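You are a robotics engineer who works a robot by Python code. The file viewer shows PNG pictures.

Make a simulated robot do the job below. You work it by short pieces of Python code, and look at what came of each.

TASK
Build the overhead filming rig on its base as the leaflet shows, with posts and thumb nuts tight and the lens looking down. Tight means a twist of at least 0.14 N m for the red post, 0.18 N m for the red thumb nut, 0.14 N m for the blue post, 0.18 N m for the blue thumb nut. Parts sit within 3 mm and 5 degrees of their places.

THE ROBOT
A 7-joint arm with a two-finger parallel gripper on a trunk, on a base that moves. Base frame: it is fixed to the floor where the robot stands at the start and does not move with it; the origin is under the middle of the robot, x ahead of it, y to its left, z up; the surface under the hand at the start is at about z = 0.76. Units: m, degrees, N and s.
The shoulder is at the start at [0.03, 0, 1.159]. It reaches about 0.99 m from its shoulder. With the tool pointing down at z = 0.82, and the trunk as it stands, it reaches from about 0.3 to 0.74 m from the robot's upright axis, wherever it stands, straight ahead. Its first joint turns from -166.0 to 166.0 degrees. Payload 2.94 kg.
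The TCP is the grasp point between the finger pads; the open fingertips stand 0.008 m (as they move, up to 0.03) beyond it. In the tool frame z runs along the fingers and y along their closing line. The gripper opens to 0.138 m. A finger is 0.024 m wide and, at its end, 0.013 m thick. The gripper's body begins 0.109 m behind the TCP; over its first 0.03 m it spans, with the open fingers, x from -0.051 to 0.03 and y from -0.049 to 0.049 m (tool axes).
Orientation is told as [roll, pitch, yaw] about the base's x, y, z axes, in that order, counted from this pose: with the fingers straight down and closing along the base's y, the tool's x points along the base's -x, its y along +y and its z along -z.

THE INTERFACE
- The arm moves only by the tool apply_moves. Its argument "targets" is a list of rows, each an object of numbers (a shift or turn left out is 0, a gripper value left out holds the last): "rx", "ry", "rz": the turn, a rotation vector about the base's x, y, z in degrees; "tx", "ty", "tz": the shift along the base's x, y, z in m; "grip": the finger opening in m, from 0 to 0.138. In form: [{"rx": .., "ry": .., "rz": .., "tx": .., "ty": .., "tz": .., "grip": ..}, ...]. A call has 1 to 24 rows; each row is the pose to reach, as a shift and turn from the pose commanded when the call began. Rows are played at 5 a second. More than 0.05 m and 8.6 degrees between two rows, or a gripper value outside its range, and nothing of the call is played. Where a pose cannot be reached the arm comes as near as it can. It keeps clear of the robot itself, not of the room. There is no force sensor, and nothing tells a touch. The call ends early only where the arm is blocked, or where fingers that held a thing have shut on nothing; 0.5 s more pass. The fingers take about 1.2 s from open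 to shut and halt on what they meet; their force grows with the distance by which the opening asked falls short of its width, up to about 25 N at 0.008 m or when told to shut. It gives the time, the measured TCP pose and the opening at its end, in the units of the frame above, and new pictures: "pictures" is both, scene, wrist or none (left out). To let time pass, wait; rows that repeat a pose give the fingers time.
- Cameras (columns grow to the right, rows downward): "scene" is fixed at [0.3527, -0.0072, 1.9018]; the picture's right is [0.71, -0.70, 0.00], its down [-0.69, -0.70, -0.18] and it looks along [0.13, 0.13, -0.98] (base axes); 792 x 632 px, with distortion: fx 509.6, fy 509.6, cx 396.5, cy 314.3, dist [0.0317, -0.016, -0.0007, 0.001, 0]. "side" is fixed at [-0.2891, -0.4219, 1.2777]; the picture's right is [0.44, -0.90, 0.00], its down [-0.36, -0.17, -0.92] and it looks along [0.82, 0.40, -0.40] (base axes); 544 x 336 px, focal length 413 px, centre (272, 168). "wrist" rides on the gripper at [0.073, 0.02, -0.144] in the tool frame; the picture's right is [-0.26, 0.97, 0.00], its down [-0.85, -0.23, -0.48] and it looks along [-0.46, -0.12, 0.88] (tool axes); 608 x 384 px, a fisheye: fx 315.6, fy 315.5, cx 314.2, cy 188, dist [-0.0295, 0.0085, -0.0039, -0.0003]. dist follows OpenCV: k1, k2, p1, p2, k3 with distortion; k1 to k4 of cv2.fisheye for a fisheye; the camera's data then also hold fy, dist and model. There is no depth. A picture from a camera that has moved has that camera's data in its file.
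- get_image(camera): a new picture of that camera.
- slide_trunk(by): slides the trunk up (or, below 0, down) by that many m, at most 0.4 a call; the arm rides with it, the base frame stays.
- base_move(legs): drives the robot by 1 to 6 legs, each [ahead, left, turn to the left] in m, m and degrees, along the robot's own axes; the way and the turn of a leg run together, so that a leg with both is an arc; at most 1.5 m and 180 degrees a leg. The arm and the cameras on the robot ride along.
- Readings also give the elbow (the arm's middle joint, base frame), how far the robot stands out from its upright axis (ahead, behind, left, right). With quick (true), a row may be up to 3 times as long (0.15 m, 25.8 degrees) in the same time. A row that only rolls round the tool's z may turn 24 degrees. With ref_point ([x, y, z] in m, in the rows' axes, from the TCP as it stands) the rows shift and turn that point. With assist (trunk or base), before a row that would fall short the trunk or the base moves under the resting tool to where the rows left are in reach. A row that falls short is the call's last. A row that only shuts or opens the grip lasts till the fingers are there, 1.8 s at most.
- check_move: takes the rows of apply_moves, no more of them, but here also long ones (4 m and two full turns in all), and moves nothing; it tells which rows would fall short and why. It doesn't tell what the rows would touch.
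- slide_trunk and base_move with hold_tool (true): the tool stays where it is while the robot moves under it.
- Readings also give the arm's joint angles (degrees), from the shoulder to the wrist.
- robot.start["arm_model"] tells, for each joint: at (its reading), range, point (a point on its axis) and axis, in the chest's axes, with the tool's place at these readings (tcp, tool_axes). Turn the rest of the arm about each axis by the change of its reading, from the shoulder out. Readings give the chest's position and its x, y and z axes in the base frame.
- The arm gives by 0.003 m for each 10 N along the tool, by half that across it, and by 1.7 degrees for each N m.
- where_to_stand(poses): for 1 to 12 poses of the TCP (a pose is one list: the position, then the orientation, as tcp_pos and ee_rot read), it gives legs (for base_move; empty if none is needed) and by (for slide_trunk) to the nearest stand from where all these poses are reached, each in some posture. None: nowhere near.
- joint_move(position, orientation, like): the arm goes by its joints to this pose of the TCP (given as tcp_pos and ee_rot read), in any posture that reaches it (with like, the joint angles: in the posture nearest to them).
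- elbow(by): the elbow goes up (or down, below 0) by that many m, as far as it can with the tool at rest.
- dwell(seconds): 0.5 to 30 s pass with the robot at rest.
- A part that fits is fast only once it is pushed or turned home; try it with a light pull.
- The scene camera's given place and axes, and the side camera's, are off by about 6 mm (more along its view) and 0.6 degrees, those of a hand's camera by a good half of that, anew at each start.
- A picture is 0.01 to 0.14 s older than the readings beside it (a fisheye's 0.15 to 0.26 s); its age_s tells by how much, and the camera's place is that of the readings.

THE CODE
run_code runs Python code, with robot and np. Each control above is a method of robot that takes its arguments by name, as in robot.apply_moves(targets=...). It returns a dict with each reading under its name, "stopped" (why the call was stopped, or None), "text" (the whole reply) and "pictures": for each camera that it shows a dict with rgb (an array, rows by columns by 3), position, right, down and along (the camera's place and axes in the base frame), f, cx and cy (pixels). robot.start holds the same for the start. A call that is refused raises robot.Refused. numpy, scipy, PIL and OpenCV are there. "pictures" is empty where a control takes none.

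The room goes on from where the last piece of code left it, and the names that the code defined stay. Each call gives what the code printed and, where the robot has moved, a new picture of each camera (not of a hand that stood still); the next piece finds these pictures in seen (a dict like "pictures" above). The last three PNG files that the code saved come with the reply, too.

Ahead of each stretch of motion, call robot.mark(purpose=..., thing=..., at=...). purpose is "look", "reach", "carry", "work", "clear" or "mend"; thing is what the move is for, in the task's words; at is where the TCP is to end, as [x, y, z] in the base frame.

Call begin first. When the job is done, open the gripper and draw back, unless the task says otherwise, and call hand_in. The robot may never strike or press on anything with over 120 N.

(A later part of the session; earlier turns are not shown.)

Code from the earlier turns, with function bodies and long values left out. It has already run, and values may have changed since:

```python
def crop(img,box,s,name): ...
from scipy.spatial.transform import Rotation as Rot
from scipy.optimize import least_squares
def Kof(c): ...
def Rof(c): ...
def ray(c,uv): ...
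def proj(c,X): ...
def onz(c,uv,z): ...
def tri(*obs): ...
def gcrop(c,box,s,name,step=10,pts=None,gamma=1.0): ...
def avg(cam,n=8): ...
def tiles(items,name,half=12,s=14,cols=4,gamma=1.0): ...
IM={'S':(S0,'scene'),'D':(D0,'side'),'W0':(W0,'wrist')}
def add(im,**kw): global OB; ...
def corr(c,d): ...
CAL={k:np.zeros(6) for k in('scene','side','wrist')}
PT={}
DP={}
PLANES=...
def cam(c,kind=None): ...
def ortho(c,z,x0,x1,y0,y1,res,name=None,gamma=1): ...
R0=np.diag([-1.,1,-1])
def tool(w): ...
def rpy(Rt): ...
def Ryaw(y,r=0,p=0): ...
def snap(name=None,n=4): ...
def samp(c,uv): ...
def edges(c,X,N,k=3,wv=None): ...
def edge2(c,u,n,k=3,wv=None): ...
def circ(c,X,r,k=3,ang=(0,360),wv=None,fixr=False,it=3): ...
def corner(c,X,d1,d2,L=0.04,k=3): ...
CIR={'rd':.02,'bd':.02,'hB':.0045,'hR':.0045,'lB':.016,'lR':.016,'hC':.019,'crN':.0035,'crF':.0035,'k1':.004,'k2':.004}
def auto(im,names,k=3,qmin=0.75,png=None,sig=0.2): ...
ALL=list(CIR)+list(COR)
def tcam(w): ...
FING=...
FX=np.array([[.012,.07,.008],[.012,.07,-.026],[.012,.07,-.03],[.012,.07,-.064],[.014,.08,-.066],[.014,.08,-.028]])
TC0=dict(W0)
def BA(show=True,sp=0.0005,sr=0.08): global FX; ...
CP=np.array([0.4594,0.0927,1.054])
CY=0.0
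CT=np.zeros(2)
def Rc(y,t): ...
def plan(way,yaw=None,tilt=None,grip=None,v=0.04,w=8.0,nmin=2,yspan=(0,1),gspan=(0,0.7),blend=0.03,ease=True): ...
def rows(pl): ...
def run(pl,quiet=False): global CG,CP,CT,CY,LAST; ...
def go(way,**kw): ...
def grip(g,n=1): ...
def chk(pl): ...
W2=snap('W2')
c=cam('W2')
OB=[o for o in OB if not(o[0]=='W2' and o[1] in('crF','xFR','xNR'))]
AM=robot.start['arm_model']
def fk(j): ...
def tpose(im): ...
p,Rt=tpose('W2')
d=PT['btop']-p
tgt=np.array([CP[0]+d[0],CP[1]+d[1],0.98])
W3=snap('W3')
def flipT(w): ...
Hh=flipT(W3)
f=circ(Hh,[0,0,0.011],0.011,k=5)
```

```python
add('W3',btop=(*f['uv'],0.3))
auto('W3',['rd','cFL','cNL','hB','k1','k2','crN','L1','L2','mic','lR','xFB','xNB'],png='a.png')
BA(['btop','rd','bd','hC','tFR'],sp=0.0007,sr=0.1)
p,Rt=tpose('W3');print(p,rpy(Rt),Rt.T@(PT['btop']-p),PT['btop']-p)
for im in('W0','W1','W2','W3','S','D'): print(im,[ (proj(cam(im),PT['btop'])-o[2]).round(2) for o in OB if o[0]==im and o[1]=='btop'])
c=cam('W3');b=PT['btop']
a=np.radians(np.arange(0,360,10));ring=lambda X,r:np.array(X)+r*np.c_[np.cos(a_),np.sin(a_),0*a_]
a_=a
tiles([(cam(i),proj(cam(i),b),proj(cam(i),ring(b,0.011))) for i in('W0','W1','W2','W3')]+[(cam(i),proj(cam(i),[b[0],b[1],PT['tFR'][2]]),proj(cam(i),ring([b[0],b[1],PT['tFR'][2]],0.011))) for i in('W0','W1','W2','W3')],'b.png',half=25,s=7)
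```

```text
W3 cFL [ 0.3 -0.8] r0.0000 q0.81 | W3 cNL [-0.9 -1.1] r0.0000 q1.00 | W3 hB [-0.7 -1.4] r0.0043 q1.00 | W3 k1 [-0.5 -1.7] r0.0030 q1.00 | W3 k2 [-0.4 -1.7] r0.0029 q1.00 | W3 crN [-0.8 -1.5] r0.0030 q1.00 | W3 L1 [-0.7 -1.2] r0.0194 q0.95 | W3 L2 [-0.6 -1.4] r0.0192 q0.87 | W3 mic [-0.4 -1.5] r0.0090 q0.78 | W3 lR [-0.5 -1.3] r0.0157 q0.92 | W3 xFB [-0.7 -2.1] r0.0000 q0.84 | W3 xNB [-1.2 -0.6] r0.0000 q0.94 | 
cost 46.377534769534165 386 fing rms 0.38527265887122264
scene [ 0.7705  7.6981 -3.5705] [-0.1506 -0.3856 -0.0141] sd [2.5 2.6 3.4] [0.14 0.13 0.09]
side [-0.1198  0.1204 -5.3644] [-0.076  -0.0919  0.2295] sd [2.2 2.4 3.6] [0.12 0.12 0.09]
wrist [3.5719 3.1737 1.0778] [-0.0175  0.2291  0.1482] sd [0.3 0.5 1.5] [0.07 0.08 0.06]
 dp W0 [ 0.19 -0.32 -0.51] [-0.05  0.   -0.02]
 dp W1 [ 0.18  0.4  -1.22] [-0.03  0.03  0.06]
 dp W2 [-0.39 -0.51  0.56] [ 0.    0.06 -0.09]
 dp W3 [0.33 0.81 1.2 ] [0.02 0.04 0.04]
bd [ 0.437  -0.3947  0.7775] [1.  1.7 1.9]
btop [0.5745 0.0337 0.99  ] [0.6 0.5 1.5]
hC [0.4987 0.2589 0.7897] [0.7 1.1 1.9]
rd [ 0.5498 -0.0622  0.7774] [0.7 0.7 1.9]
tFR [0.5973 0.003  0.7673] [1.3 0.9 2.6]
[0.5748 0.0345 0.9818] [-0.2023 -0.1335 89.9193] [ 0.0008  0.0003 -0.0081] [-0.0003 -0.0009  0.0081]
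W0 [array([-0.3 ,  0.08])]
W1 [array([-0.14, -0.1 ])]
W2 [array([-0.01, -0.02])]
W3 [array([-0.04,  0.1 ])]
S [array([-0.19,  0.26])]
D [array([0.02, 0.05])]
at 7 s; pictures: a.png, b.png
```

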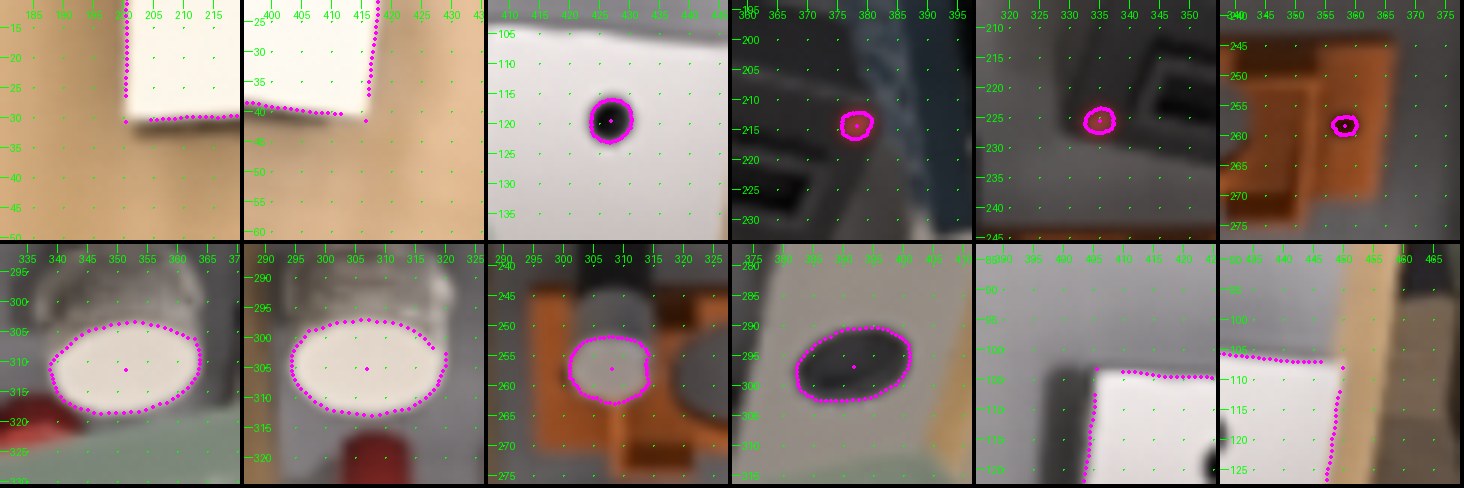

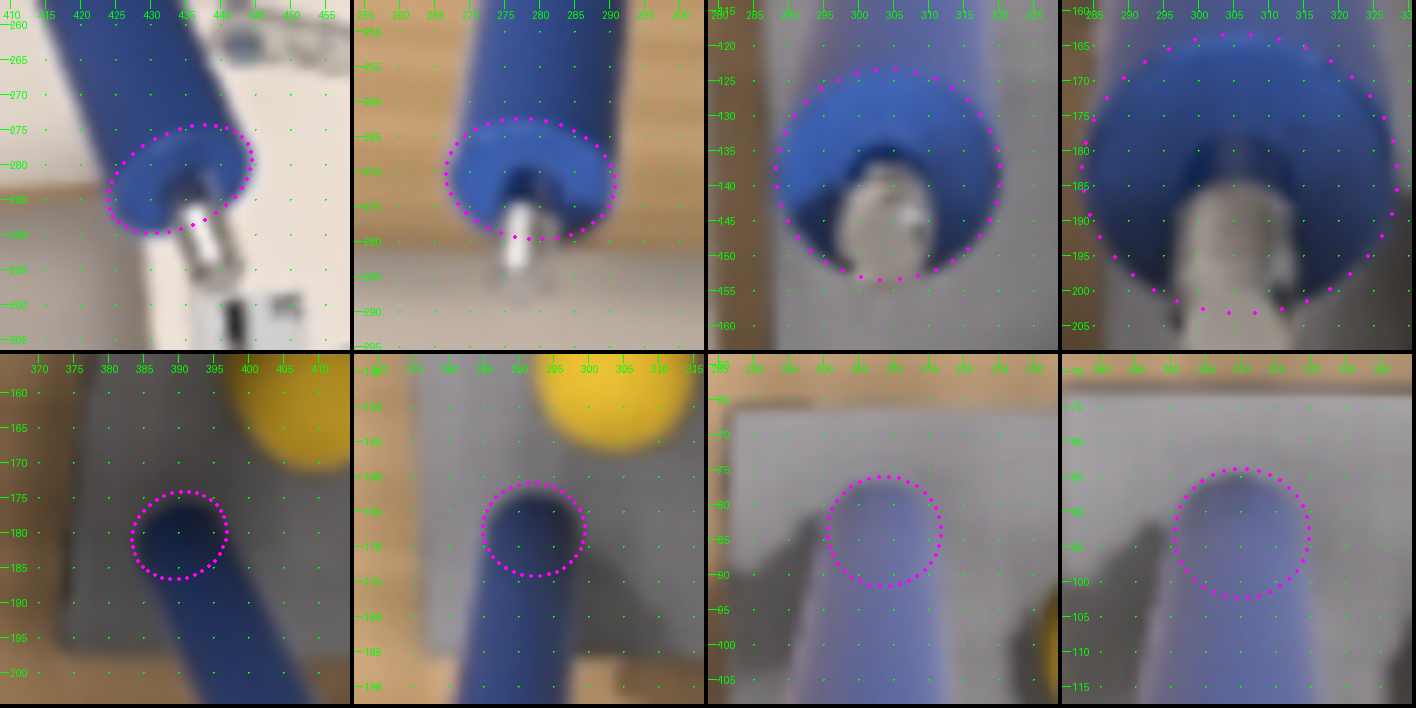

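```python
w=snap();print(w['age_s'],W3['age_s'],np.abs(w['rgb']-W3['rgb']).mean())
for ww in(w,W3,LAST['pictures']['wrist'],seen['wrist']):
    f=circ(flipT(ww),[0,0,0.008],0.011,k=3);g=circ(cam(ww),PT['hB'],0.0042);print(ww['age_s'],f['X'],f['r'],f['uv'],g['uv'],ww['position'])
D3=avg('side');p,Rt=tpose('W3')
pp=np.array([[sx*0.012,sy*0.032,z] for sx in(-1,1) for sy in(-1,1) for z in(0.027,)]+[[0,0,0]])
gcrop(D3,(230,70,300,205),9,'c.png',pts=np.vstack([proj(cam(D3),p+pp@Rt.T),proj(cam(D3),ring([b[0],b[1],PT['tFR'][2]],0.011))]),gamma=0.8)
H=flipT(W3)
for uv in[(250.5,151),(353.5,125),(264.3,185)]:
    print([onz(H,uv,z) for z in(-0.024,-0.027,-0.03)])
```

```text
tool [0.5747 0.0336 0.9806] [-0.24 -0.11 89.88]
0.208 0.208 1.1903836434347588
0.208 [-0.0008  0.0003  0.008 ] 0.010970763135297735 [305.8705 183.8518] [427.0305 119.6623] [ 0.5543 -0.0397  1.1242]
0.208 [-0.0008  0.0003  0.008 ] 0.010971172602668345 [305.8874 183.909 ] [427.0358 119.6479] [ 0.5543 -0.0397  1.1242]
0.208 [-0.0008  0.0003  0.008 ] 0.010971510571859697 [305.8967 183.848 ] [427.0398 119.6393] [ 0.5543 -0.0397  1.1242]
0.208 [-0.0008  0.0003  0.008 ] 0.010950330229394177 [305.8583 183.9179] [427.0428 119.6462] [ 0.5543 -0.0397  1.1242]
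[array([-0.0141, -0.0301, -0.024 ]), array([-0.0132, -0.031 , -0.027 ]), array([-0.0122, -0.0319, -0.03  ])]
[array([-0.0136,  0.0308, -0.024 ]), array([-0.0126,  0.031 , -0.027 ]), array([-0.0116,  0.0311, -0.03  ])]
[array([ 0.0092, -0.0295, -0.024 ]), array([ 0.0106, -0.0304, -0.027 ]), array([ 0.012 , -0.0314, -0.03  ])]
at 7 s; pictures: c.png
```

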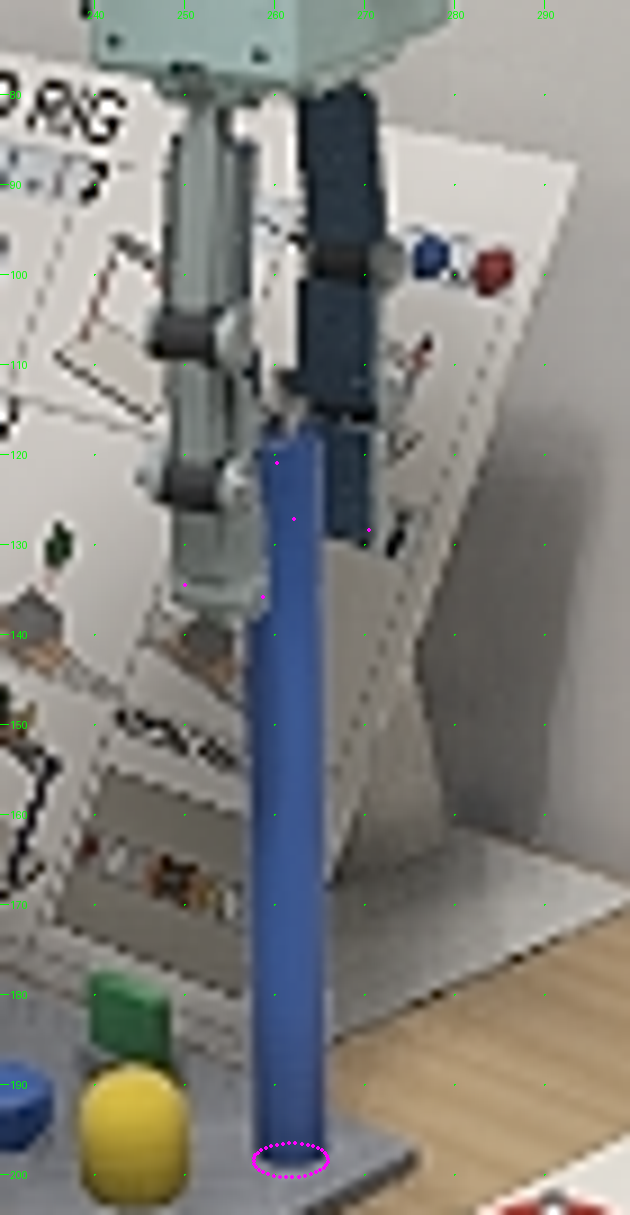

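```python
t=CP+[-0.0002,-0.0007,0]
run([(t,CY,CT,0.03),(t,CY,CT,0.0)])
W4=snap('W4');H=flipT(W4)
f=circ(H,[0,0,0.008],0.011,k=3);print(f['X'],f['r'],f['q'])
auto('W4',['rd','cFL','cNL','hB','k1','k2','crN','L1','L2','mic','lR','lB','hC','xFB','xNB'])
BA(['btop'],sp=0.0007,sr=0.1);p,Rt=tpose('W4');print(p,rpy(Rt))
gcrop(W4,(250,60,380,230),7,'b.png',pts=np.vstack([f['e'],proj(H,ring([0,0,-0.211],0.011))]))
```

```text
t 8.0 cmd [0.5745 0.0325 0.98  ] 90.0 err cam [-0.8  0.9  0.2] [ 0.13 -0.23 -0.04] read [-0.5  2.7 -1.1] [-0.2, 0.0, 90.0] open 0.0222 j [20.1, 30.0, 9.7, 101.2, -6.2, 49.2, -97.5] trunk 0.075
tool [0.5737 0.0334 0.9802] [-0.23 -0.13 89.96]
[ 0.0019 -0.0002  0.008 ] 0.010753742251736226 0.48333333333333334
W4 cFL [-0.4  0.1] r0.0000 q0.87 | W4 cNL [ 0.2 -0.3] r0.0000 q1.00 | W4 hB [0.4 0. ] r0.0043 q1.00 | W4 k2 [0.  0.6] r0.0031 q1.00 | W4 crN [0.5 0.1] r0.0027 q1.00 | W4 L1 [0.2 0.4] r0.0197 q0.83 | W4 L2 [-0.   0.5] r0.0195 q0.95 | W4 mic [0.1 0.4] r0.0092 q0.97 | W4 lB [0.3 0. ] r0.0162 q1.00 | W4 xFB [0.2 0.1] r0.0000 q0.77 | W4 xNB [0.2 0.1] r0.0000 q0.81 | 
cost 49.83655981155516 414 fing rms 0.38575042828607703
scene [ 0.8182  7.62   -2.9456] [-0.1531 -0.3823 -0.0225] sd [2.5 2.6 3.3] [0.14 0.13 0.09]
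side [-0.0942 -0.0494 -4.6053] [-0.0689 -0.0943  0.2236] sd [2.2 2.4 3.5] [0.12 0.12 0.09]
wrist [3.5777 3.1563 1.2986] [-0.023   0.2264  0.1494] sd [0.3 0.5 1.5] [0.07 0.08 0.06]
 dp W0 [ 0.22 -0.27 -0.34] [-0.05 -0.   -0.01]
 dp W1 [ 0.17  0.34 -1.03] [-0.03  0.02  0.07]
 dp W2 [-0.38 -0.54  0.78] [-0.    0.06 -0.08]
 dp W3 [0.33 0.78 1.5 ] [0.02 0.04 0.05]
 dp W4 [-0.06  0.08 -0.63] [-0.   -0.   -0.04]
btop [0.5745 0.0337 0.9902] [0.5 0.5 1.5]
[0.5737 0.0335 0.9796] [-0.2296 -0.1259 89.9196]
at 8 s; pictures: scene, wrist, side, b.png
```

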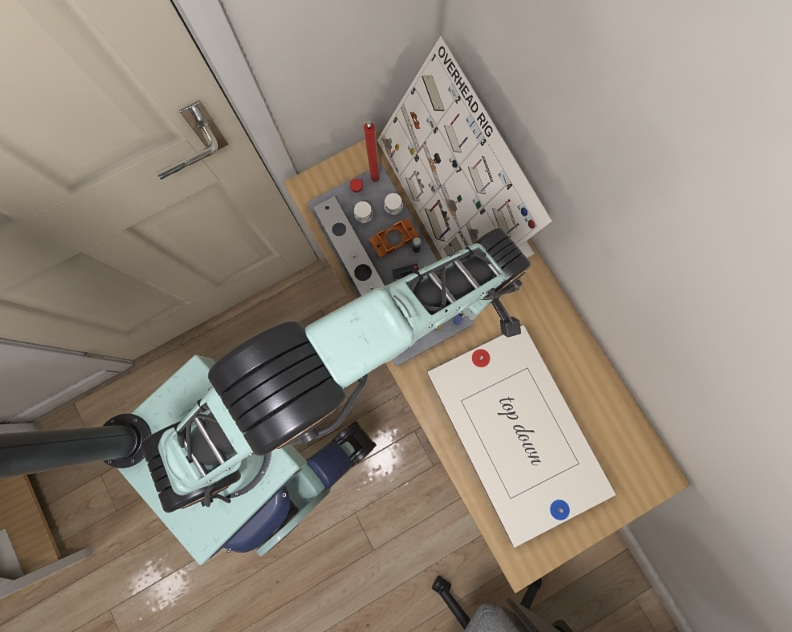

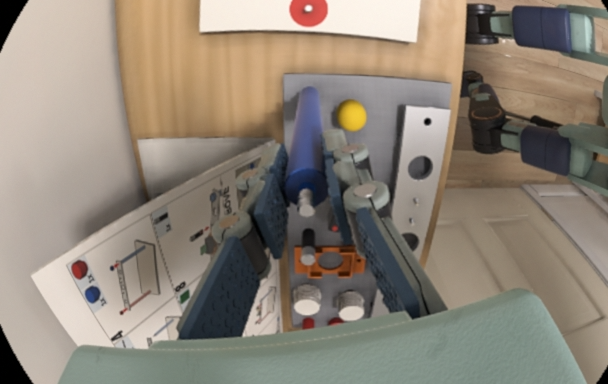

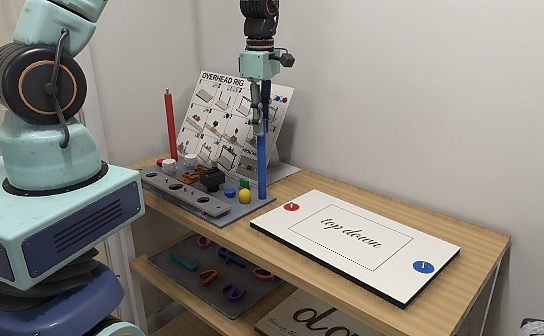

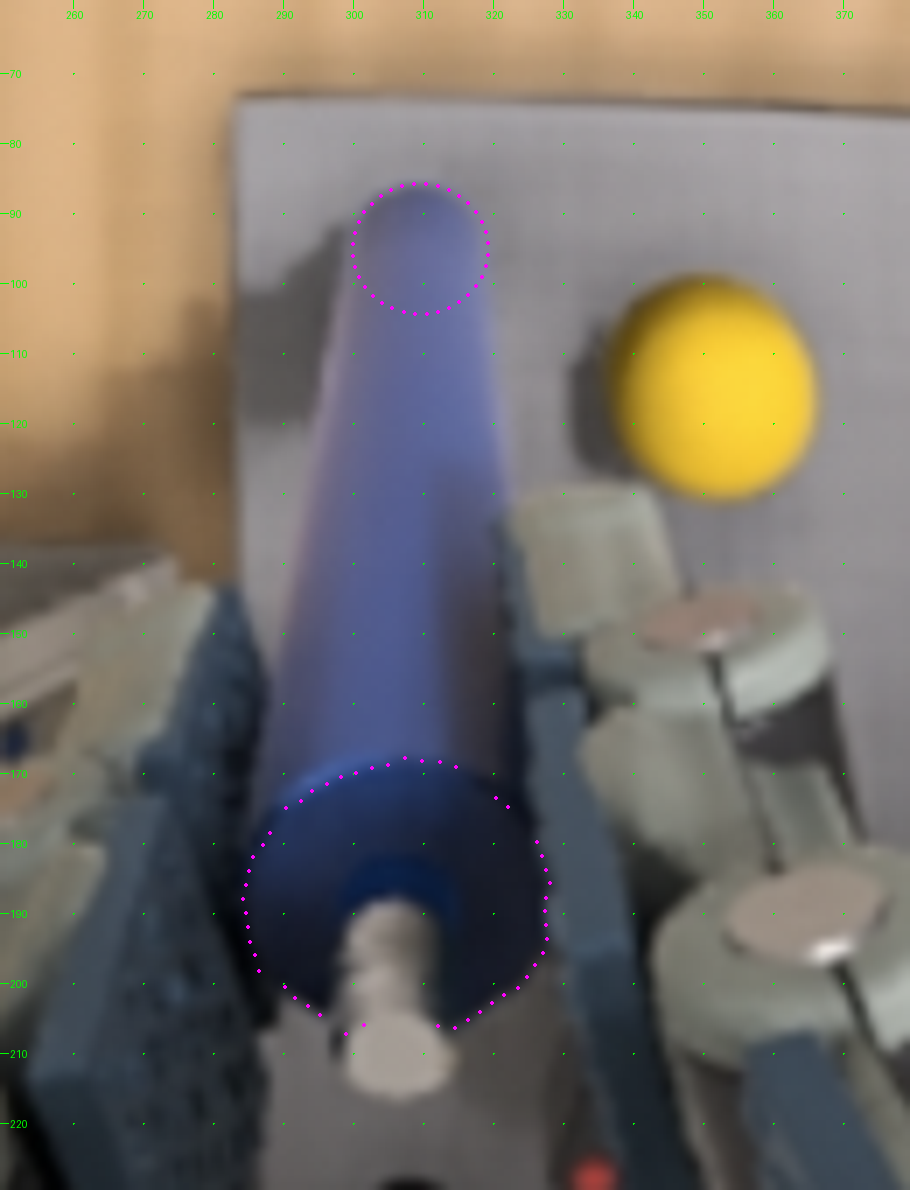

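```python
import inspect
SIG={'W0':0.4,'W1':2,'W2':3,'W3':4}
def settle(pl):
    # end with a very small last step so that the arm is still when the picture is taken
    a=pl[-2] if len(pl)>1 else (CP,CY,CT,None); b=pl[-1]
    k=min(0.15,0.0003/max(np.linalg.norm(a[0]-b[0]),1e-9),0.1/max(abs(a[1]-b[1]),1e-9))
    return pl[:-1]+[(b[0]+(a[0]-b[0])*k,b[1]+(a[1]-b[1])*k,b[2]+(a[2]-b[2])*k,b[3]),b]
def go(way,**kw): return run(settle(plan(way,**kw)))
def BA(show=True,sp=0.0005,sr=0.06):
    global FX
    names=sorted({o[1] for o in OB}); wi=[k for k in IM if IM[k][1]=='wrist' and any(o[0]==k for o in OB)]
    for n in names:
        if n not in PT:
            ob=[(cam(o[0]),o[2]) for o in OB if o[1]==n]
            PT[n]=tri(*ob)[0] if len(ob)>1 else onz(*ob[0],0.79)
    x0=np.r_[np.concatenate([CAL[k] for k in CAL]),np.concatenate([DP.get(k,np.zeros(6)) for k in wi]),np.concatenate([PT[n] for n in names]),FX.ravel()]
    by={k:[o for o in OB if o[0]==k] for k in IM}; by={k:(v,np.array([o[2] for o in v]),np.array([o[3] for o in v])[:,None]) for k,v in by.items() if v}
    o0=18+6*len(wi)
    FA=np.array([(i,)+f for i,row in enumerate(FING) for f in row]);fi=FA[:,0].astype(int)
    def un(x): return {k:x[6*i:6*i+6] for i,k in enumerate(CAL)},{k:x[18+6*i:24+6*i] for i,k in enumerate(wi)},{n:x[o0+3*i:o0+3+3*i] for i,n in enumerate(names)}
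    def res(x):
        C,Dp,Q=un(x);r=[];F=x[-18:].reshape(6,3)
        r.append(((proj(corr(TC0,C['wrist']),F[fi]*np.c_[FA[:,1:3],np.ones(len(FA))])-FA[:,3:])/0.7).ravel())
        r.append([(F[0,2]-0.008)/0.001]);r.append((F[:4,0]-0.012)/0.0004)
        for k,(ob,uv,sg) in by.items():
            c=corr(IM[k][0],C[IM[k][1]]+Dp.get(k,0))
            r.append(((proj(c,np.array([Q[o[1]] for o in ob]))-uv)/sg).ravel())
        for k in C:
            s=0.55 if k=='wrist' else 1
            r.append(C[k]/(s*np.array([.004,.004,.007,.007,.007,.007])))
        for k in Dp: r.append(Dp[k]/np.r_[[sp]*3,[np.radians(sr)]*3]/SIG.get(k,1))
        for pl in PLANES:
            z=np.array([Q[n][2] for n in pl if n in Q])
            if len(z): r.append((z-z.mean())/0.0002)
        r.append(np.array([(Q[n][2]-0.8)/10 for n in names]))
        return np.concatenate(r)
    s=least_squares(res,x0,x_scale=0.001,loss='soft_l1',f_scale=2,max_nfev=10)
    C,Dp,Q=un(s.x);CAL.update(C);PT.update(Q);DP.update(Dp);FX=s.x[-18:].reshape(6,3)
    sd=np.sqrt(np.diag(np.linalg.pinv(s.jac.T@s.jac)));Cs,_,Qs=un(sd)
    print('cost %.1f'%s.cost,len(s.fun))
    k='wrist';print(k,(C[k][:3]*1000).round(2),np.degrees(C[k][3:]).round(2),'sd',(Cs[k][:3]*1000).round(1),np.degrees(Cs[k][3:]).round(2))
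    for k in wi[-5:]: print(' dp',k,(Rof(IM[k][0]).T@Dp[k][:3]*1000).round(2),np.degrees(Rof(IM[k][0]).T@Dp[k][3:]).round(2))
    if show:
        for n in names:
            if show is True or n in show: print(n,Q[n],(Qs[n]*1000).round(1))
    for o in OB:
        e=proj(cam(o[0]),PT[o[1]])-o[2]
        if np.linalg.norm(e)>3*o[3]: print('res',o[0],o[1],e.round(1))
BA(['bd','rd','btop'])
b=PT['bd']
pl=settle(plan([[CP[0],CP[1],1.045],[b[0],b[1],1.045],[b[0],b[1],1.008]],yaw=115,v=0.045,blend=0.025,yspan=(0.1,0.9)))
# a gentle first row off the tray
chk(pl);print([np.round(q[0],3) for q in pl[:4]])
robot.mark(purpose='carry',thing='blue post',at=[b[0],b[1],1.0])
run(pl)
W5=snap('W5');D5=avg('side')
gcrop(W5,(270,60,350,230),7,'b.png',pts=proj(flipT(W5),ring([0,0,-0.2095],0.011)))
gcrop(D5,(400,235,450,285),16,'c.png',step=5)
```

```text
cost 45.0 414
wrist [3.69 3.06 1.91] [-0.05  0.19  0.15] sd [0.2 0.5 1.3] [0.07 0.07 0.06]
 dp W0 [ 0.03 -0.02  0.01] [-0. -0. -0.]
 dp W1 [-0.01  0.61 -0.69] [0.   0.02 0.08]
 dp W2 [-0.31 -0.39  1.51] [-0.04  0.11 -0.07]
 dp W3 [0.47 0.94 2.28] [-0.03  0.09  0.07]
 dp W4 [-0.13  0.05 -0.16] [-0.    0.01 -0.02]
bd [ 0.4372 -0.3938  0.778 ] [0.8 1.3 1.8]
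btop [0.5746 0.034  0.9902] [0.6 0.4 1.5]
rd [ 0.5498 -0.0618  0.7779] [0.6 0.5 1.7]
16 every row is in reach
[array([0.575, 0.033, 0.988]), array([0.575, 0.033, 1.014]), array([0.568, 0.013, 1.045]), array([ 0.555, -0.027,  1.045])]
t 9.9 cmd [ 0.4372 -0.3938  1.008 ] 115.0 err cam [ 81.  248.3  37.3] [  0.17  -0.12 -13.71] read [ 79.2 247.9  37. ] [-0.2, -0.1, 101.2] open 0.0 j [40.8, 27.3, 9.1, 93.1, -4.7, 59.9, -131.7] trunk 0.075
STOPPED time: 9.9
tcp_pos: [0.5164, -0.1459, 1.045]
ee_rot: [-0.2, -0.1, 101.2]
opening: 0.0
joint angles: [40.8, 27.3, 9.1, 93.1, -4.7, 59.9, -131.7]
elbow: [0.2396, 0.0179, 1.4614]
joints allow a turn about the tool's z of: [350.0, -80.0]
trunk travel left (down, up): [-0.379, 0.075]
robot x, y, heading: [0.0603, 0.1426, 0.0]
stands out: [0.509, 0.283, 0.283, 0.385]
chest position: [0.0607, 0.1398, 1.1597]
chest axes: [[1.0, 0.0001, -0.0001], [-0.0001, 1.0, -0.0003], [0.0001, 0.0003, 1.0]]
stopped in row 8: the held thing left the tool; the commanded pose is now the measured one
Traceback (most recent call last):
  File "code17", line 56, in <module>
    run(pl)
    ~~~^^^^
  File "code10", line 98, in run
    print('STOPPED',r['text']); raise RuntimeError('stopped')
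                                ^^^^^^^^^^^^^^^^^^^^^^^^^^^^^
RuntimeError: stopped
at 10 s; pictures: scene, wrist, side
```

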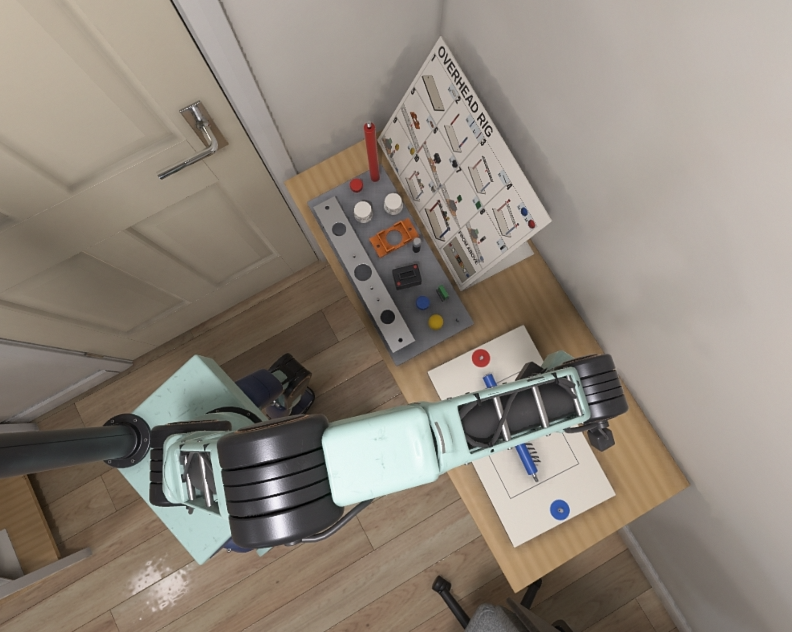

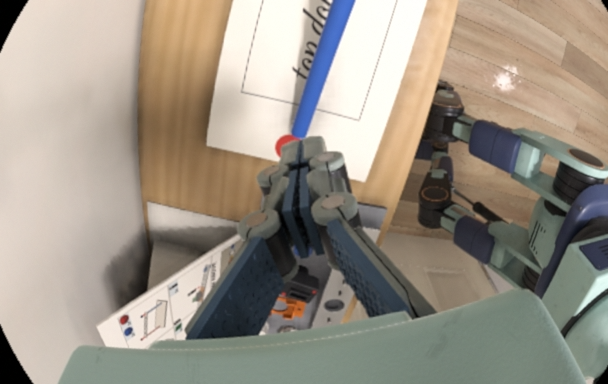

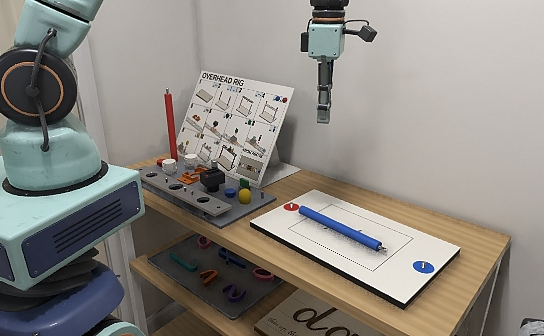

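```python
W5=snap('W5');D5=avg('side');S5=avg('scene')
gcrop(D5,(230,170,440,290),6.5,'a.png')
gcrop(S5,(410,290,600,530),5.5,'b.png')
gcrop(LAST['pictures']['wrist'],(150,0,450,300),3.5,'c.png',step=20)
print(np.abs(LAST['pictures']['wrist']['rgb']-W5['rgb']).mean(),np.abs(seen['side']['rgb']-D5['rgb']).max())
```

```text
tool [ 0.5183 -0.1455  1.0453] [ -0.17  -0.12 101.29]
1.0517235471491229 3.75
at 10 s; pictures: a.png, b.png, c.png
```

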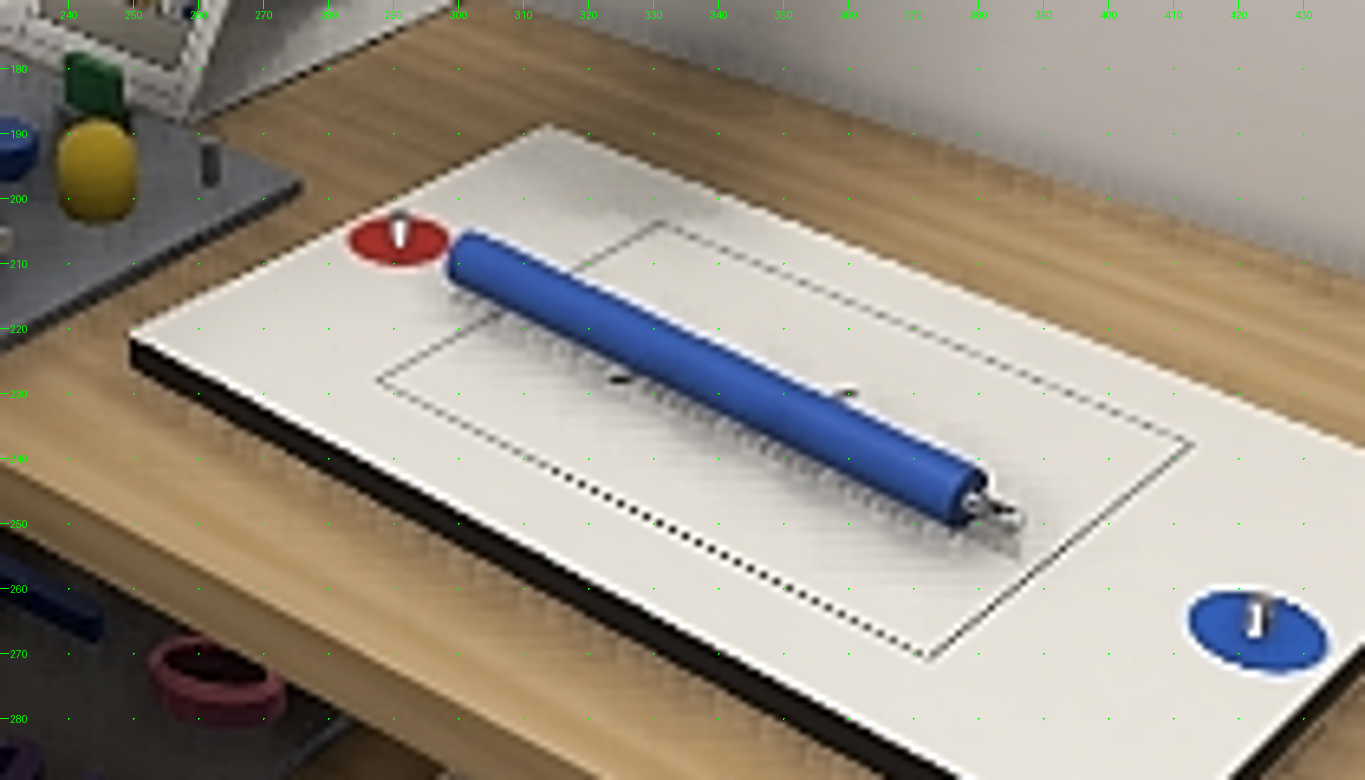

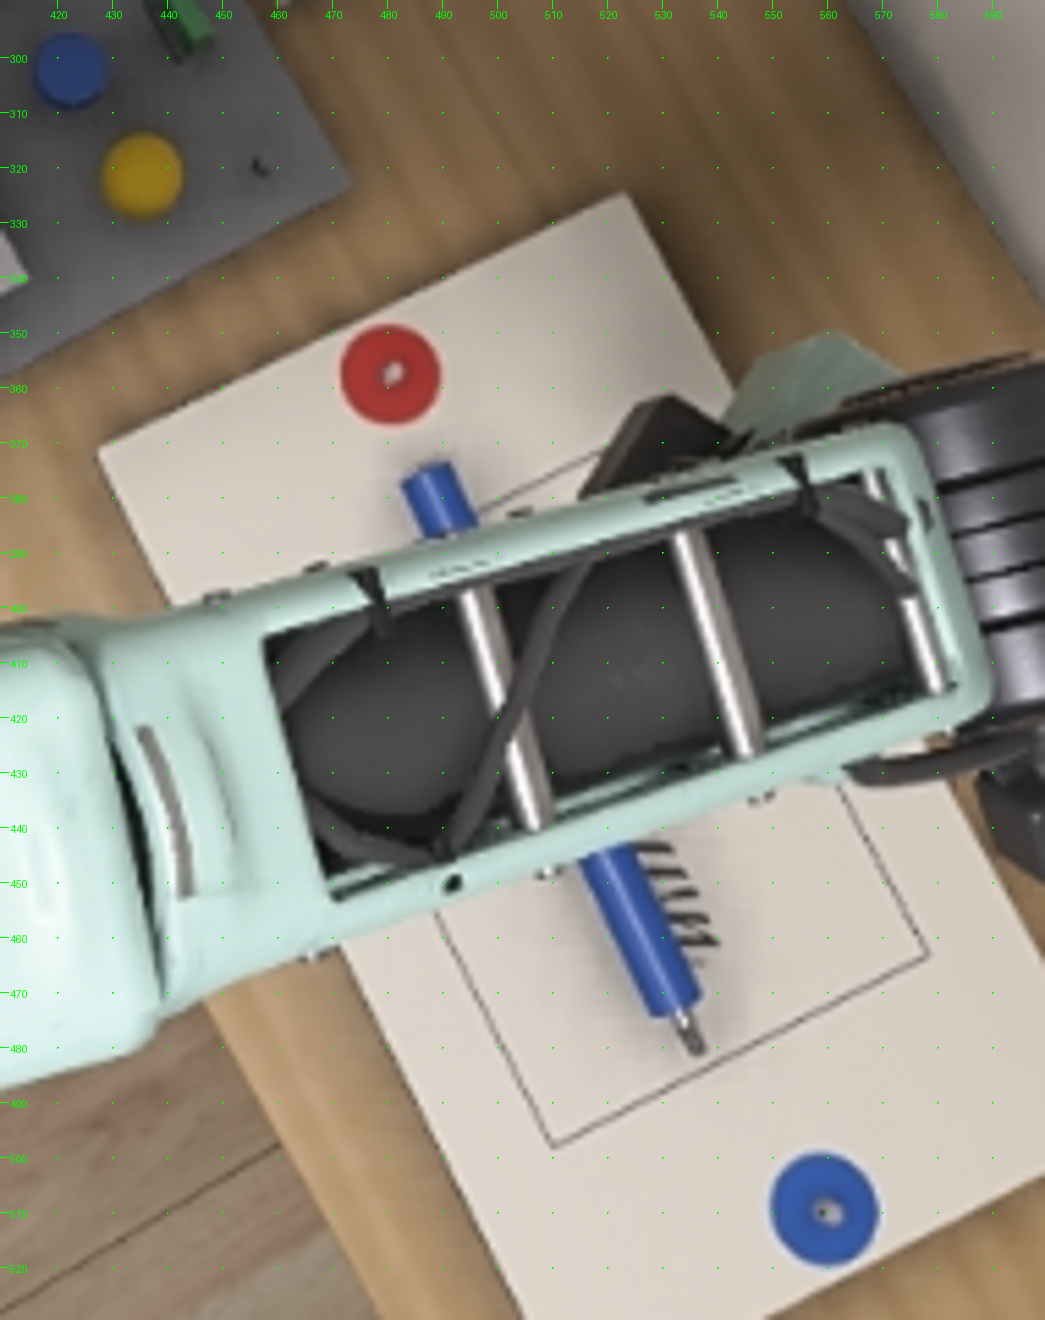

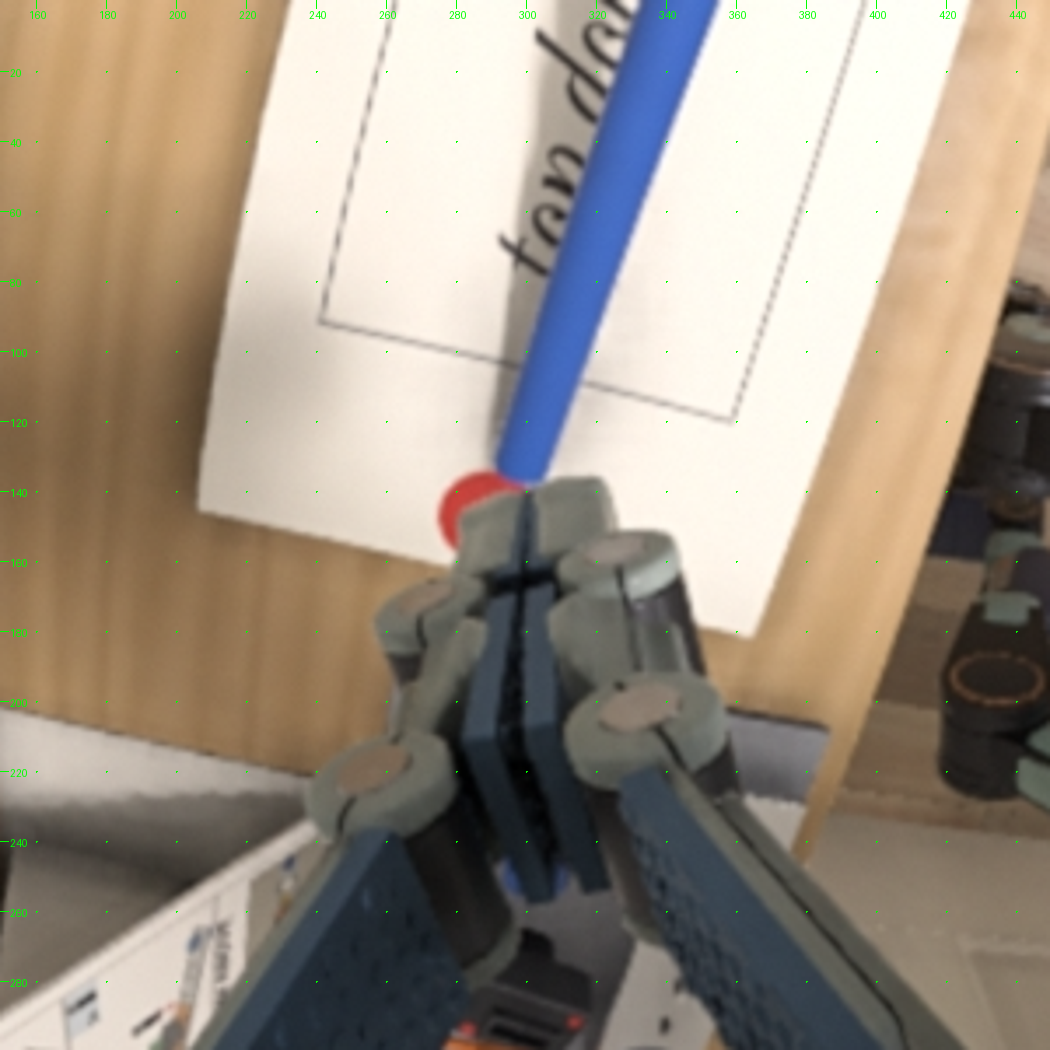

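```python
def resync(r=None):
    global CP,CY,CT
    w=robot.get_image(camera='wrist')['pictures']['wrist'];p,Rt=tool(w)
    r=r or LAST
    CP=0.65*p+0.35*np.array(r['tcp_pos']);y=rpy(Rt)[2];CY=y+360*round((CY-y)/360)
    CT=np.degrees(Rot.from_matrix(Rt@Ryaw(CY).T).as_rotvec())[:2];print('resync',CP,CY,CT)
resync()
def cyl_edges(c,A,B,r,t0=0.05,t1=0.95,n=40,k=3,wv=None):
    A=np.array(A);B=np.array(B);ax=(B-A)/np.linalg.norm(B-A);X=A+np.linspace(t0,t1,n)[:,None]*(B-A)
    v=c['position']-A;v=v-(v@ax)*ax;d=np.linalg.norm(v);v/=d;s=np.cross(ax,v);E=[]
    for sg in(-1,1):
        N=v*r/d+sg*s*np.sqrt(1-(r/d)**2);u=proj(c,X+r*N)
        t=proj(c,X+r*N+ax*1e-4)-u;t/=np.linalg.norm(t,axis=1)[:,None];nn=np.c_[-t[:,1],t[:,0]];nn*=np.sign(np.sum(nn*(proj(c,X+1.1*r*N)-u),1))[:,None]
        E.append(edge2(c,u,nn,k,wv))
    return np.vstack(E)
def linedist(c,e,A,B):
    d=ray(c,e);ax=(B-A)/np.linalg.norm(B-A);n=np.cross(d,ax);n/=np.linalg.norm(n,axis=1)[:,None]
    return np.abs(n@(A-c['position']))
auto('W5',['cFL','cNL']);BA(['rd','bd'])
S=cam(S5);D=cam(D5);W=cam('W5')
A,e=tri((S,(486.5,375.3)),(D,(300.2,208.3)),(W,(298.5,134.5)));print(A,e)
B,e=tri((S,(532.6,472.3)),(D,(378.6,246.0)));print(B,e,np.linalg.norm(A-B))
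print('tip',tri((S,(536.6,480.5)),(D,(385.6,249.3))))
A=onz(S,(486.5,375.3),0.789);B=onz(S,(532.6,472.3),0.789);print(A,B,np.linalg.norm(A-B))
Es=[(c,cyl_edges(c,A,B,0.011,k=2)) for c in(S,D,W)]
ax=(B-A)/np.linalg.norm(B-A);sd=np.cross([0,0,1],ax)
ff=lambda x:np.concatenate([(linedist(c,e,A+sd*x[0]+[0,0,x[2]],B+sd*x[1]+[0,0,x[2]])-0.011)*1000 for c,e in Es])
s=least_squares(ff,np.zeros(3),loss='cauchy',f_scale=0.4,x_scale=1e-3);print(s.x,np.median(abs(s.fun)))
A=A+sd*s.x[0]+[0,0,s.x[2]];B=B+sd*s.x[1]+[0,0,s.x[2]];ax=(B-A)/np.linalg.norm(B-A);az=np.degrees(np.arctan2(ax[1],ax[0]));print(A,B,az)
for n in('rd','bd'):
    print(n,circ(S,PT[n],0.02)['X'],circ(cam('S'),PT[n],0.02)['X'])
CH=np.array([0.06,0.14,1.159]);JR=np.array(AM['range'])
def ik(p,Rt,q0):
    q=np.array(q0,float)
    for i in range(60):
        pp,RR=fk(q);e=np.r_[p-CH-pp,0.3*Rot.from_matrix(Rt@RR.T).as_rotvec()]
        if np.linalg.norm(e)<1e-5:break
        J=np.zeros((6,7))
        for j in range(7):
            dq=q.copy();dq[j]+=0.01;p2,R2=fk(dq);J[:,j]=np.r_[p2-pp,0.3*Rot.from_matrix(R2@RR.T).as_rotvec()]/0.01
        st=J.T@np.linalg.solve(J@J.T+1e-8*np.eye(6),e);q=np.clip(q+st*min(1,5/abs(st).max()),JR[:,0],JR[:,1])
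    return q,np.linalg.norm(e)
G=A+ax*0.13;b=PT['bd']
def Rside(azim,pitch,camtop=True):
    # hand swung up by pitch towards the azimuth
    a=np.radians(azim);n=np.array([np.sin(a),-np.cos(a),0])
    return Rot.from_rotvec(n*np.radians(pitch)).as_matrix()@Ryaw(azim+180 if camtop else azim)
q=np.array(LAST['joint angles']);p0=np.array([G[0],G[1],0.81])
q,e=ik(p0,Rside(az,0),q);print(q.round(),e)
for t in np.linspace(0,1,10)[1:]:
    q,e=ik(p0+(np.array([b[0],b[1],0.94])-p0)*t,Rside(az,90*t),q);print(round(t,2),q.round(),round(e,4))
q1=q
for L in([-100,-90,-80,-70,-60,-50,-40],[-120,-130,-140]):
    q=q1
    for a in L:
        R_=Rside(a,90);q,e=ik(np.array([b[0],b[1],0.92])-0.02*R_[:,2],R_,q);print(a,q.round(),round(e,4))
```

```text
resync [ 0.5176 -0.1456  1.0452] 101.29051366219988 [ 0.152  -0.1381]
W5 cFL [-3.1  1.1] r0.0000 q0.81 | 
cost 55.0 422
wrist [3.4  3.   2.49] [-0.08  0.29  0.13] sd [0.2 0.5 1.3] [0.07 0.07 0.06]
 dp W1 [ 0.01  0.9  -0.38] [-0.02  0.04  0.08]
 dp W2 [-0.06 -0.37  1.75] [-0.05  0.03 -0.07]
 dp W3 [0.72 1.01 2.52] [-0.03  0.02  0.07]
 dp W4 [0.29 0.07 0.02] [ 0.   -0.03 -0.02]
 dp W5 [-1.26 -0.27 -0.43] [-0.04  0.15  0.04]
bd [ 0.4382 -0.3932  0.7777] [0.7 1.2 1.6]
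rd [ 0.5504 -0.0613  0.7776] [0.6 0.4 1.6]
[ 0.5322 -0.0915  0.7923] [array([-0.6, -2.4]), array([-0.7, -1.1]), array([ 2.2, -5.5])]
[ 0.4519 -0.3016  0.7908] [array([0.1, 0. ]), array([-0.1,  0. ])] 0.22496782279973146
tip (array([ 0.4455, -0.3177,  0.7915]), [array([-0.2, -0.1]), array([ 0.2, -0. ])])
[ 0.53   -0.0962  0.789 ] [ 0.4521 -0.302   0.789 ] 0.22000377264876653
[0.0006 0.0003 0.0001] 0.5312830045315371
[ 0.5306 -0.0964  0.7891] [ 0.4523 -0.302   0.7891] -110.83969639836259
rd [ 0.5505 -0.0611  0.7776] [ 0.5505 -0.0611  0.7776]
bd [ 0.438  -0.3934  0.7777] [ 0.438  -0.3934  0.7777]
[  42.   52.    0.   93.   -0.   34. -111.] 4.027813645196414e-06
0.11 [  33.   51.   -9.   95.   -5.   31. -103.] 0.0
0.22 [ 23.  51. -19.  97. -10.  29. -95.] 0.0
0.33 [ 13.  54. -29.  97. -15.  28. -86.] 0.0
0.44 [  5.  59. -38.  97. -18.  27. -79.] 0.0
0.56 [ -2.  66. -46.  97. -20.  28. -72.] 0.0
0.67 [ -7.  74. -52.  95. -22.  29. -66.] 0.0
0.78 [ -9.  83. -58.  93. -23.  31. -60.] 0.0
0.89 [-10.  91. -62.  89. -24.  34. -55.] 0.0
1.0 [-10. 100. -67.  85. -25.  39. -50.] 0.0
-100 [-19. 108. -69.  96. -26.  24. -41.] 0.0
-90 [-25. 118. -74. 105. -28.   8. -30.] 0.0039
-80 [-30. 118. -77. 113.  -1.  -8. -45.] 0.0914
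-70 [ -21.  118.  -66.  117.   45.  -34. -101.] 0.0004
-60 [-15. 118. -65. 119.  41. -53. -98.] 0.0
-50 [ -6. 118. -65. 118.  39. -71. -96.] 0.0
-40 [  4. 118. -67. 115.  35. -87. -96.] 0.0
-120 [ -4.  99. -63.  71. -21.  56. -55.] 0.0
-130 [  5. 100. -62.  54. -18.  73. -60.] 0.0
-140 [ 21. 105. -62.  23. -17.  97. -66.] 0.0
at 10 s; pictures: none, as the robot has not moved
```

```python
OB=[o for o in OB if o[0]!='W5'];DP.pop('W5');BA(['rd','bd'])
H=flipT(W5);print([onz(H,(300.3,139.3),z) for z in(-0.027,-0.03,-0.033)])
S=cam(S5);D=cam(D5)
A=onz(S,(486.5,375.3),0.789);B=onz(S,(532.6,472.3),0.789);ax=(B-A)/np.linalg.norm(B-A);az=np.degrees(np.arctan2(ax[1],ax[0]));print(A,B,az)
G=A+ax*0.122
robot.mark(purpose='mend',thing='blue post',at=[G[0],G[1],0.812])
go([[G[0],G[1],0.88],[G[0],G[1],0.813]],yaw=az+180,tilt=[0,0],grip=0.055,v=0.035,yspan=(0,0.7))
W6=snap('W6');D6=avg('side')
gcrop(D6,(290,180,400,265),11,'c.png')
```

```text
cost 45.0 414
wrist [3.69 3.06 1.91] [-0.05  0.19  0.15] sd [0.2 0.5 1.3] [0.07 0.07 0.06]
 dp W0 [ 0.03 -0.02  0.01] [-0. -0. -0.]
 dp W1 [-0.01  0.61 -0.69] [0.   0.02 0.08]
 dp W2 [-0.31 -0.39  1.51] [-0.04  0.11 -0.07]
 dp W3 [0.47 0.94 2.28] [-0.03  0.09  0.07]
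 dp W4 [-0.13  0.05 -0.16] [-0.    0.01 -0.02]
bd [ 0.4372 -0.3938  0.778 ] [0.8 1.3 1.8]
rd [ 0.5498 -0.0618  0.7779] [0.6 0.5 1.7]
[array([-0.0119, -0.0006, -0.027 ]), array([-0.0109, -0.001 , -0.03  ]), array([-0.0099, -0.0014, -0.033 ])]
[ 0.5294 -0.0967  0.789 ] [ 0.4512 -0.3025  0.789 ] -110.79796982115987
t 12.3 cmd [ 0.4861 -0.2108  0.813 ] 69.2 err cam [-0.6  0.7  2.2] [-0.14  0.07  0.25] read [ 0.2 -0.9  0.7] [0.0, 0.2, 69.4] open 0.0552 j [42.2, 51.7, 0.9, 94.0, -1.5, 34.3, -109.9] trunk 0.075
tool [ 0.4854 -0.2101  0.8152] [ 0.01  0.15 69.45]
at 12 s; pictures: scene, wrist, side, c.png
```

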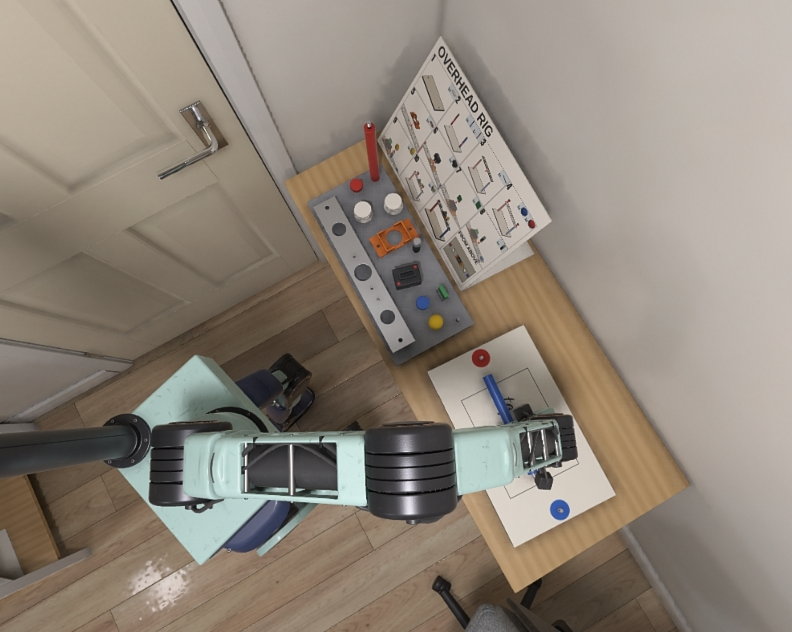

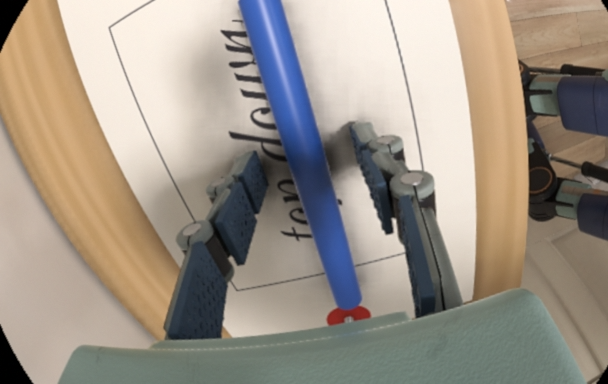

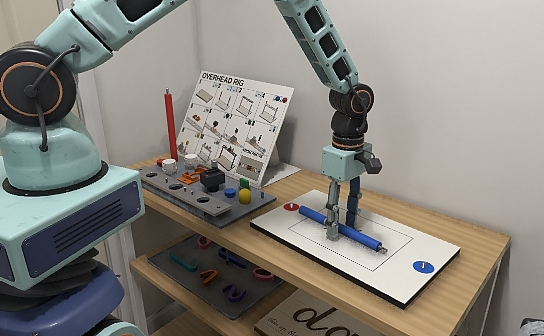

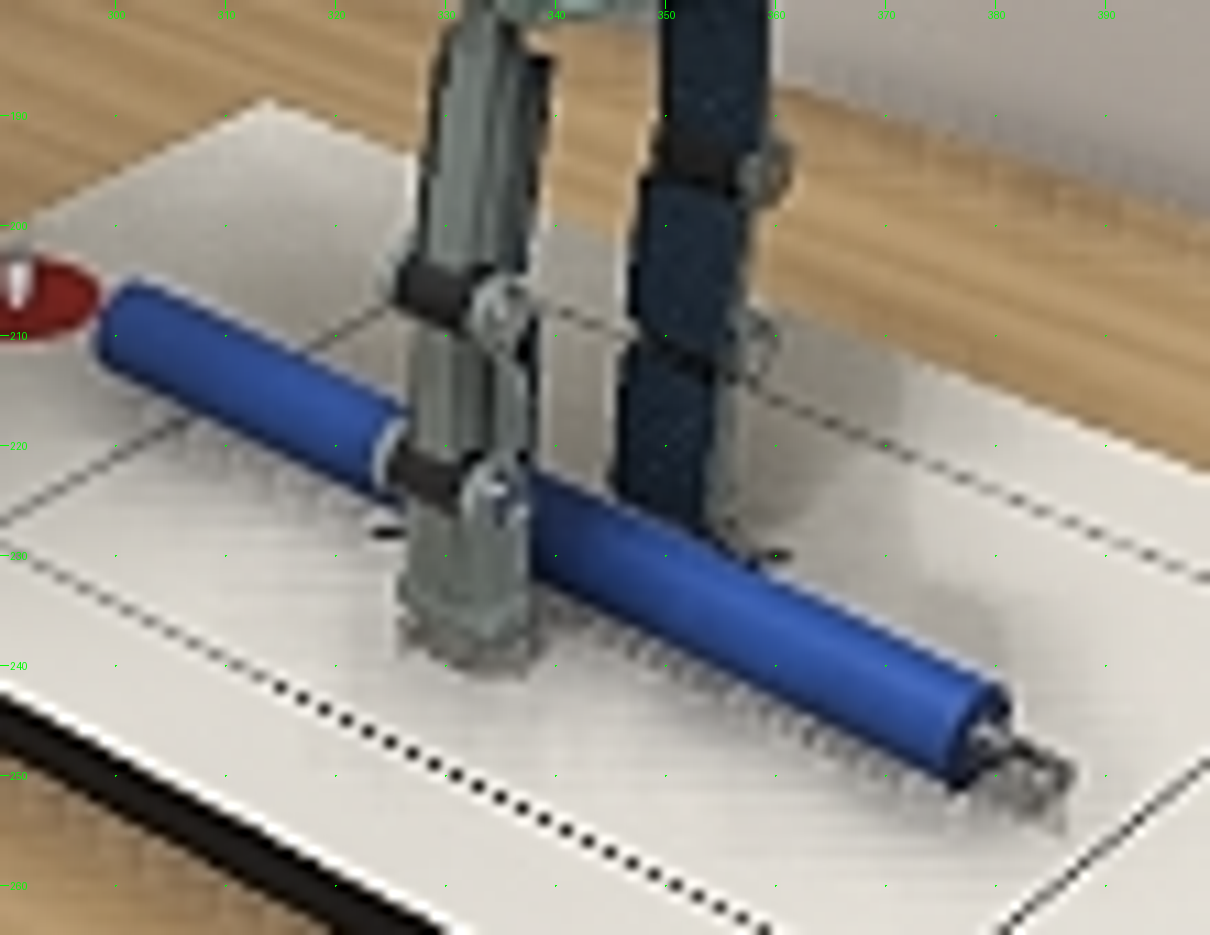

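```python
H=flipT(W6)
a=np.array([-0.08,0,-0.025]);b_=np.array([0.10,0,-0.025])
for it in range(2):
    e=cyl_edges(H,a,b_,0.011,n=80,k=4 if it==0 else 2)
    s=least_squares(lambda x:(linedist(H,e,a+[0,x[0],x[2]],b_+[0,x[1],x[2]])-0.011)*1000,np.zeros(3),loss='cauchy',f_scale=0.2,x_scale=1e-3)
    a=a+[0,s.x[0],s.x[2]];b_=b_+[0,s.x[1],s.x[2]];print(a,b_,np.median(abs(s.fun)))
# printed rectangle corners as landmarks
rc={'qFL':(527,368.5),'qFR':(578.3,463.2),'qNR':(510.2,497.9),'qNL':(460.5,401.5)}
for k in rc: PT[k]=onz(cam('S1'),rc[k],0.778)
tiles([(cam(i),proj(cam(i),PT[k]),proj(cam(i),PT[k])) for i in('S1','W0','W6') for k in rc],'a.png',half=8,s=18)
gcrop(W6,(220,100,400,250),6,'b.png',pts=e)
```

```text
[-0.08   -0.0003 -0.03  ] [ 0.1    -0.0016 -0.03  ] 0.14234355130560933
[-0.08   -0.0004 -0.0301] [ 0.1    -0.0016 -0.0301] 0.11878452121528126
at 12 s; pictures: a.png, b.png
```

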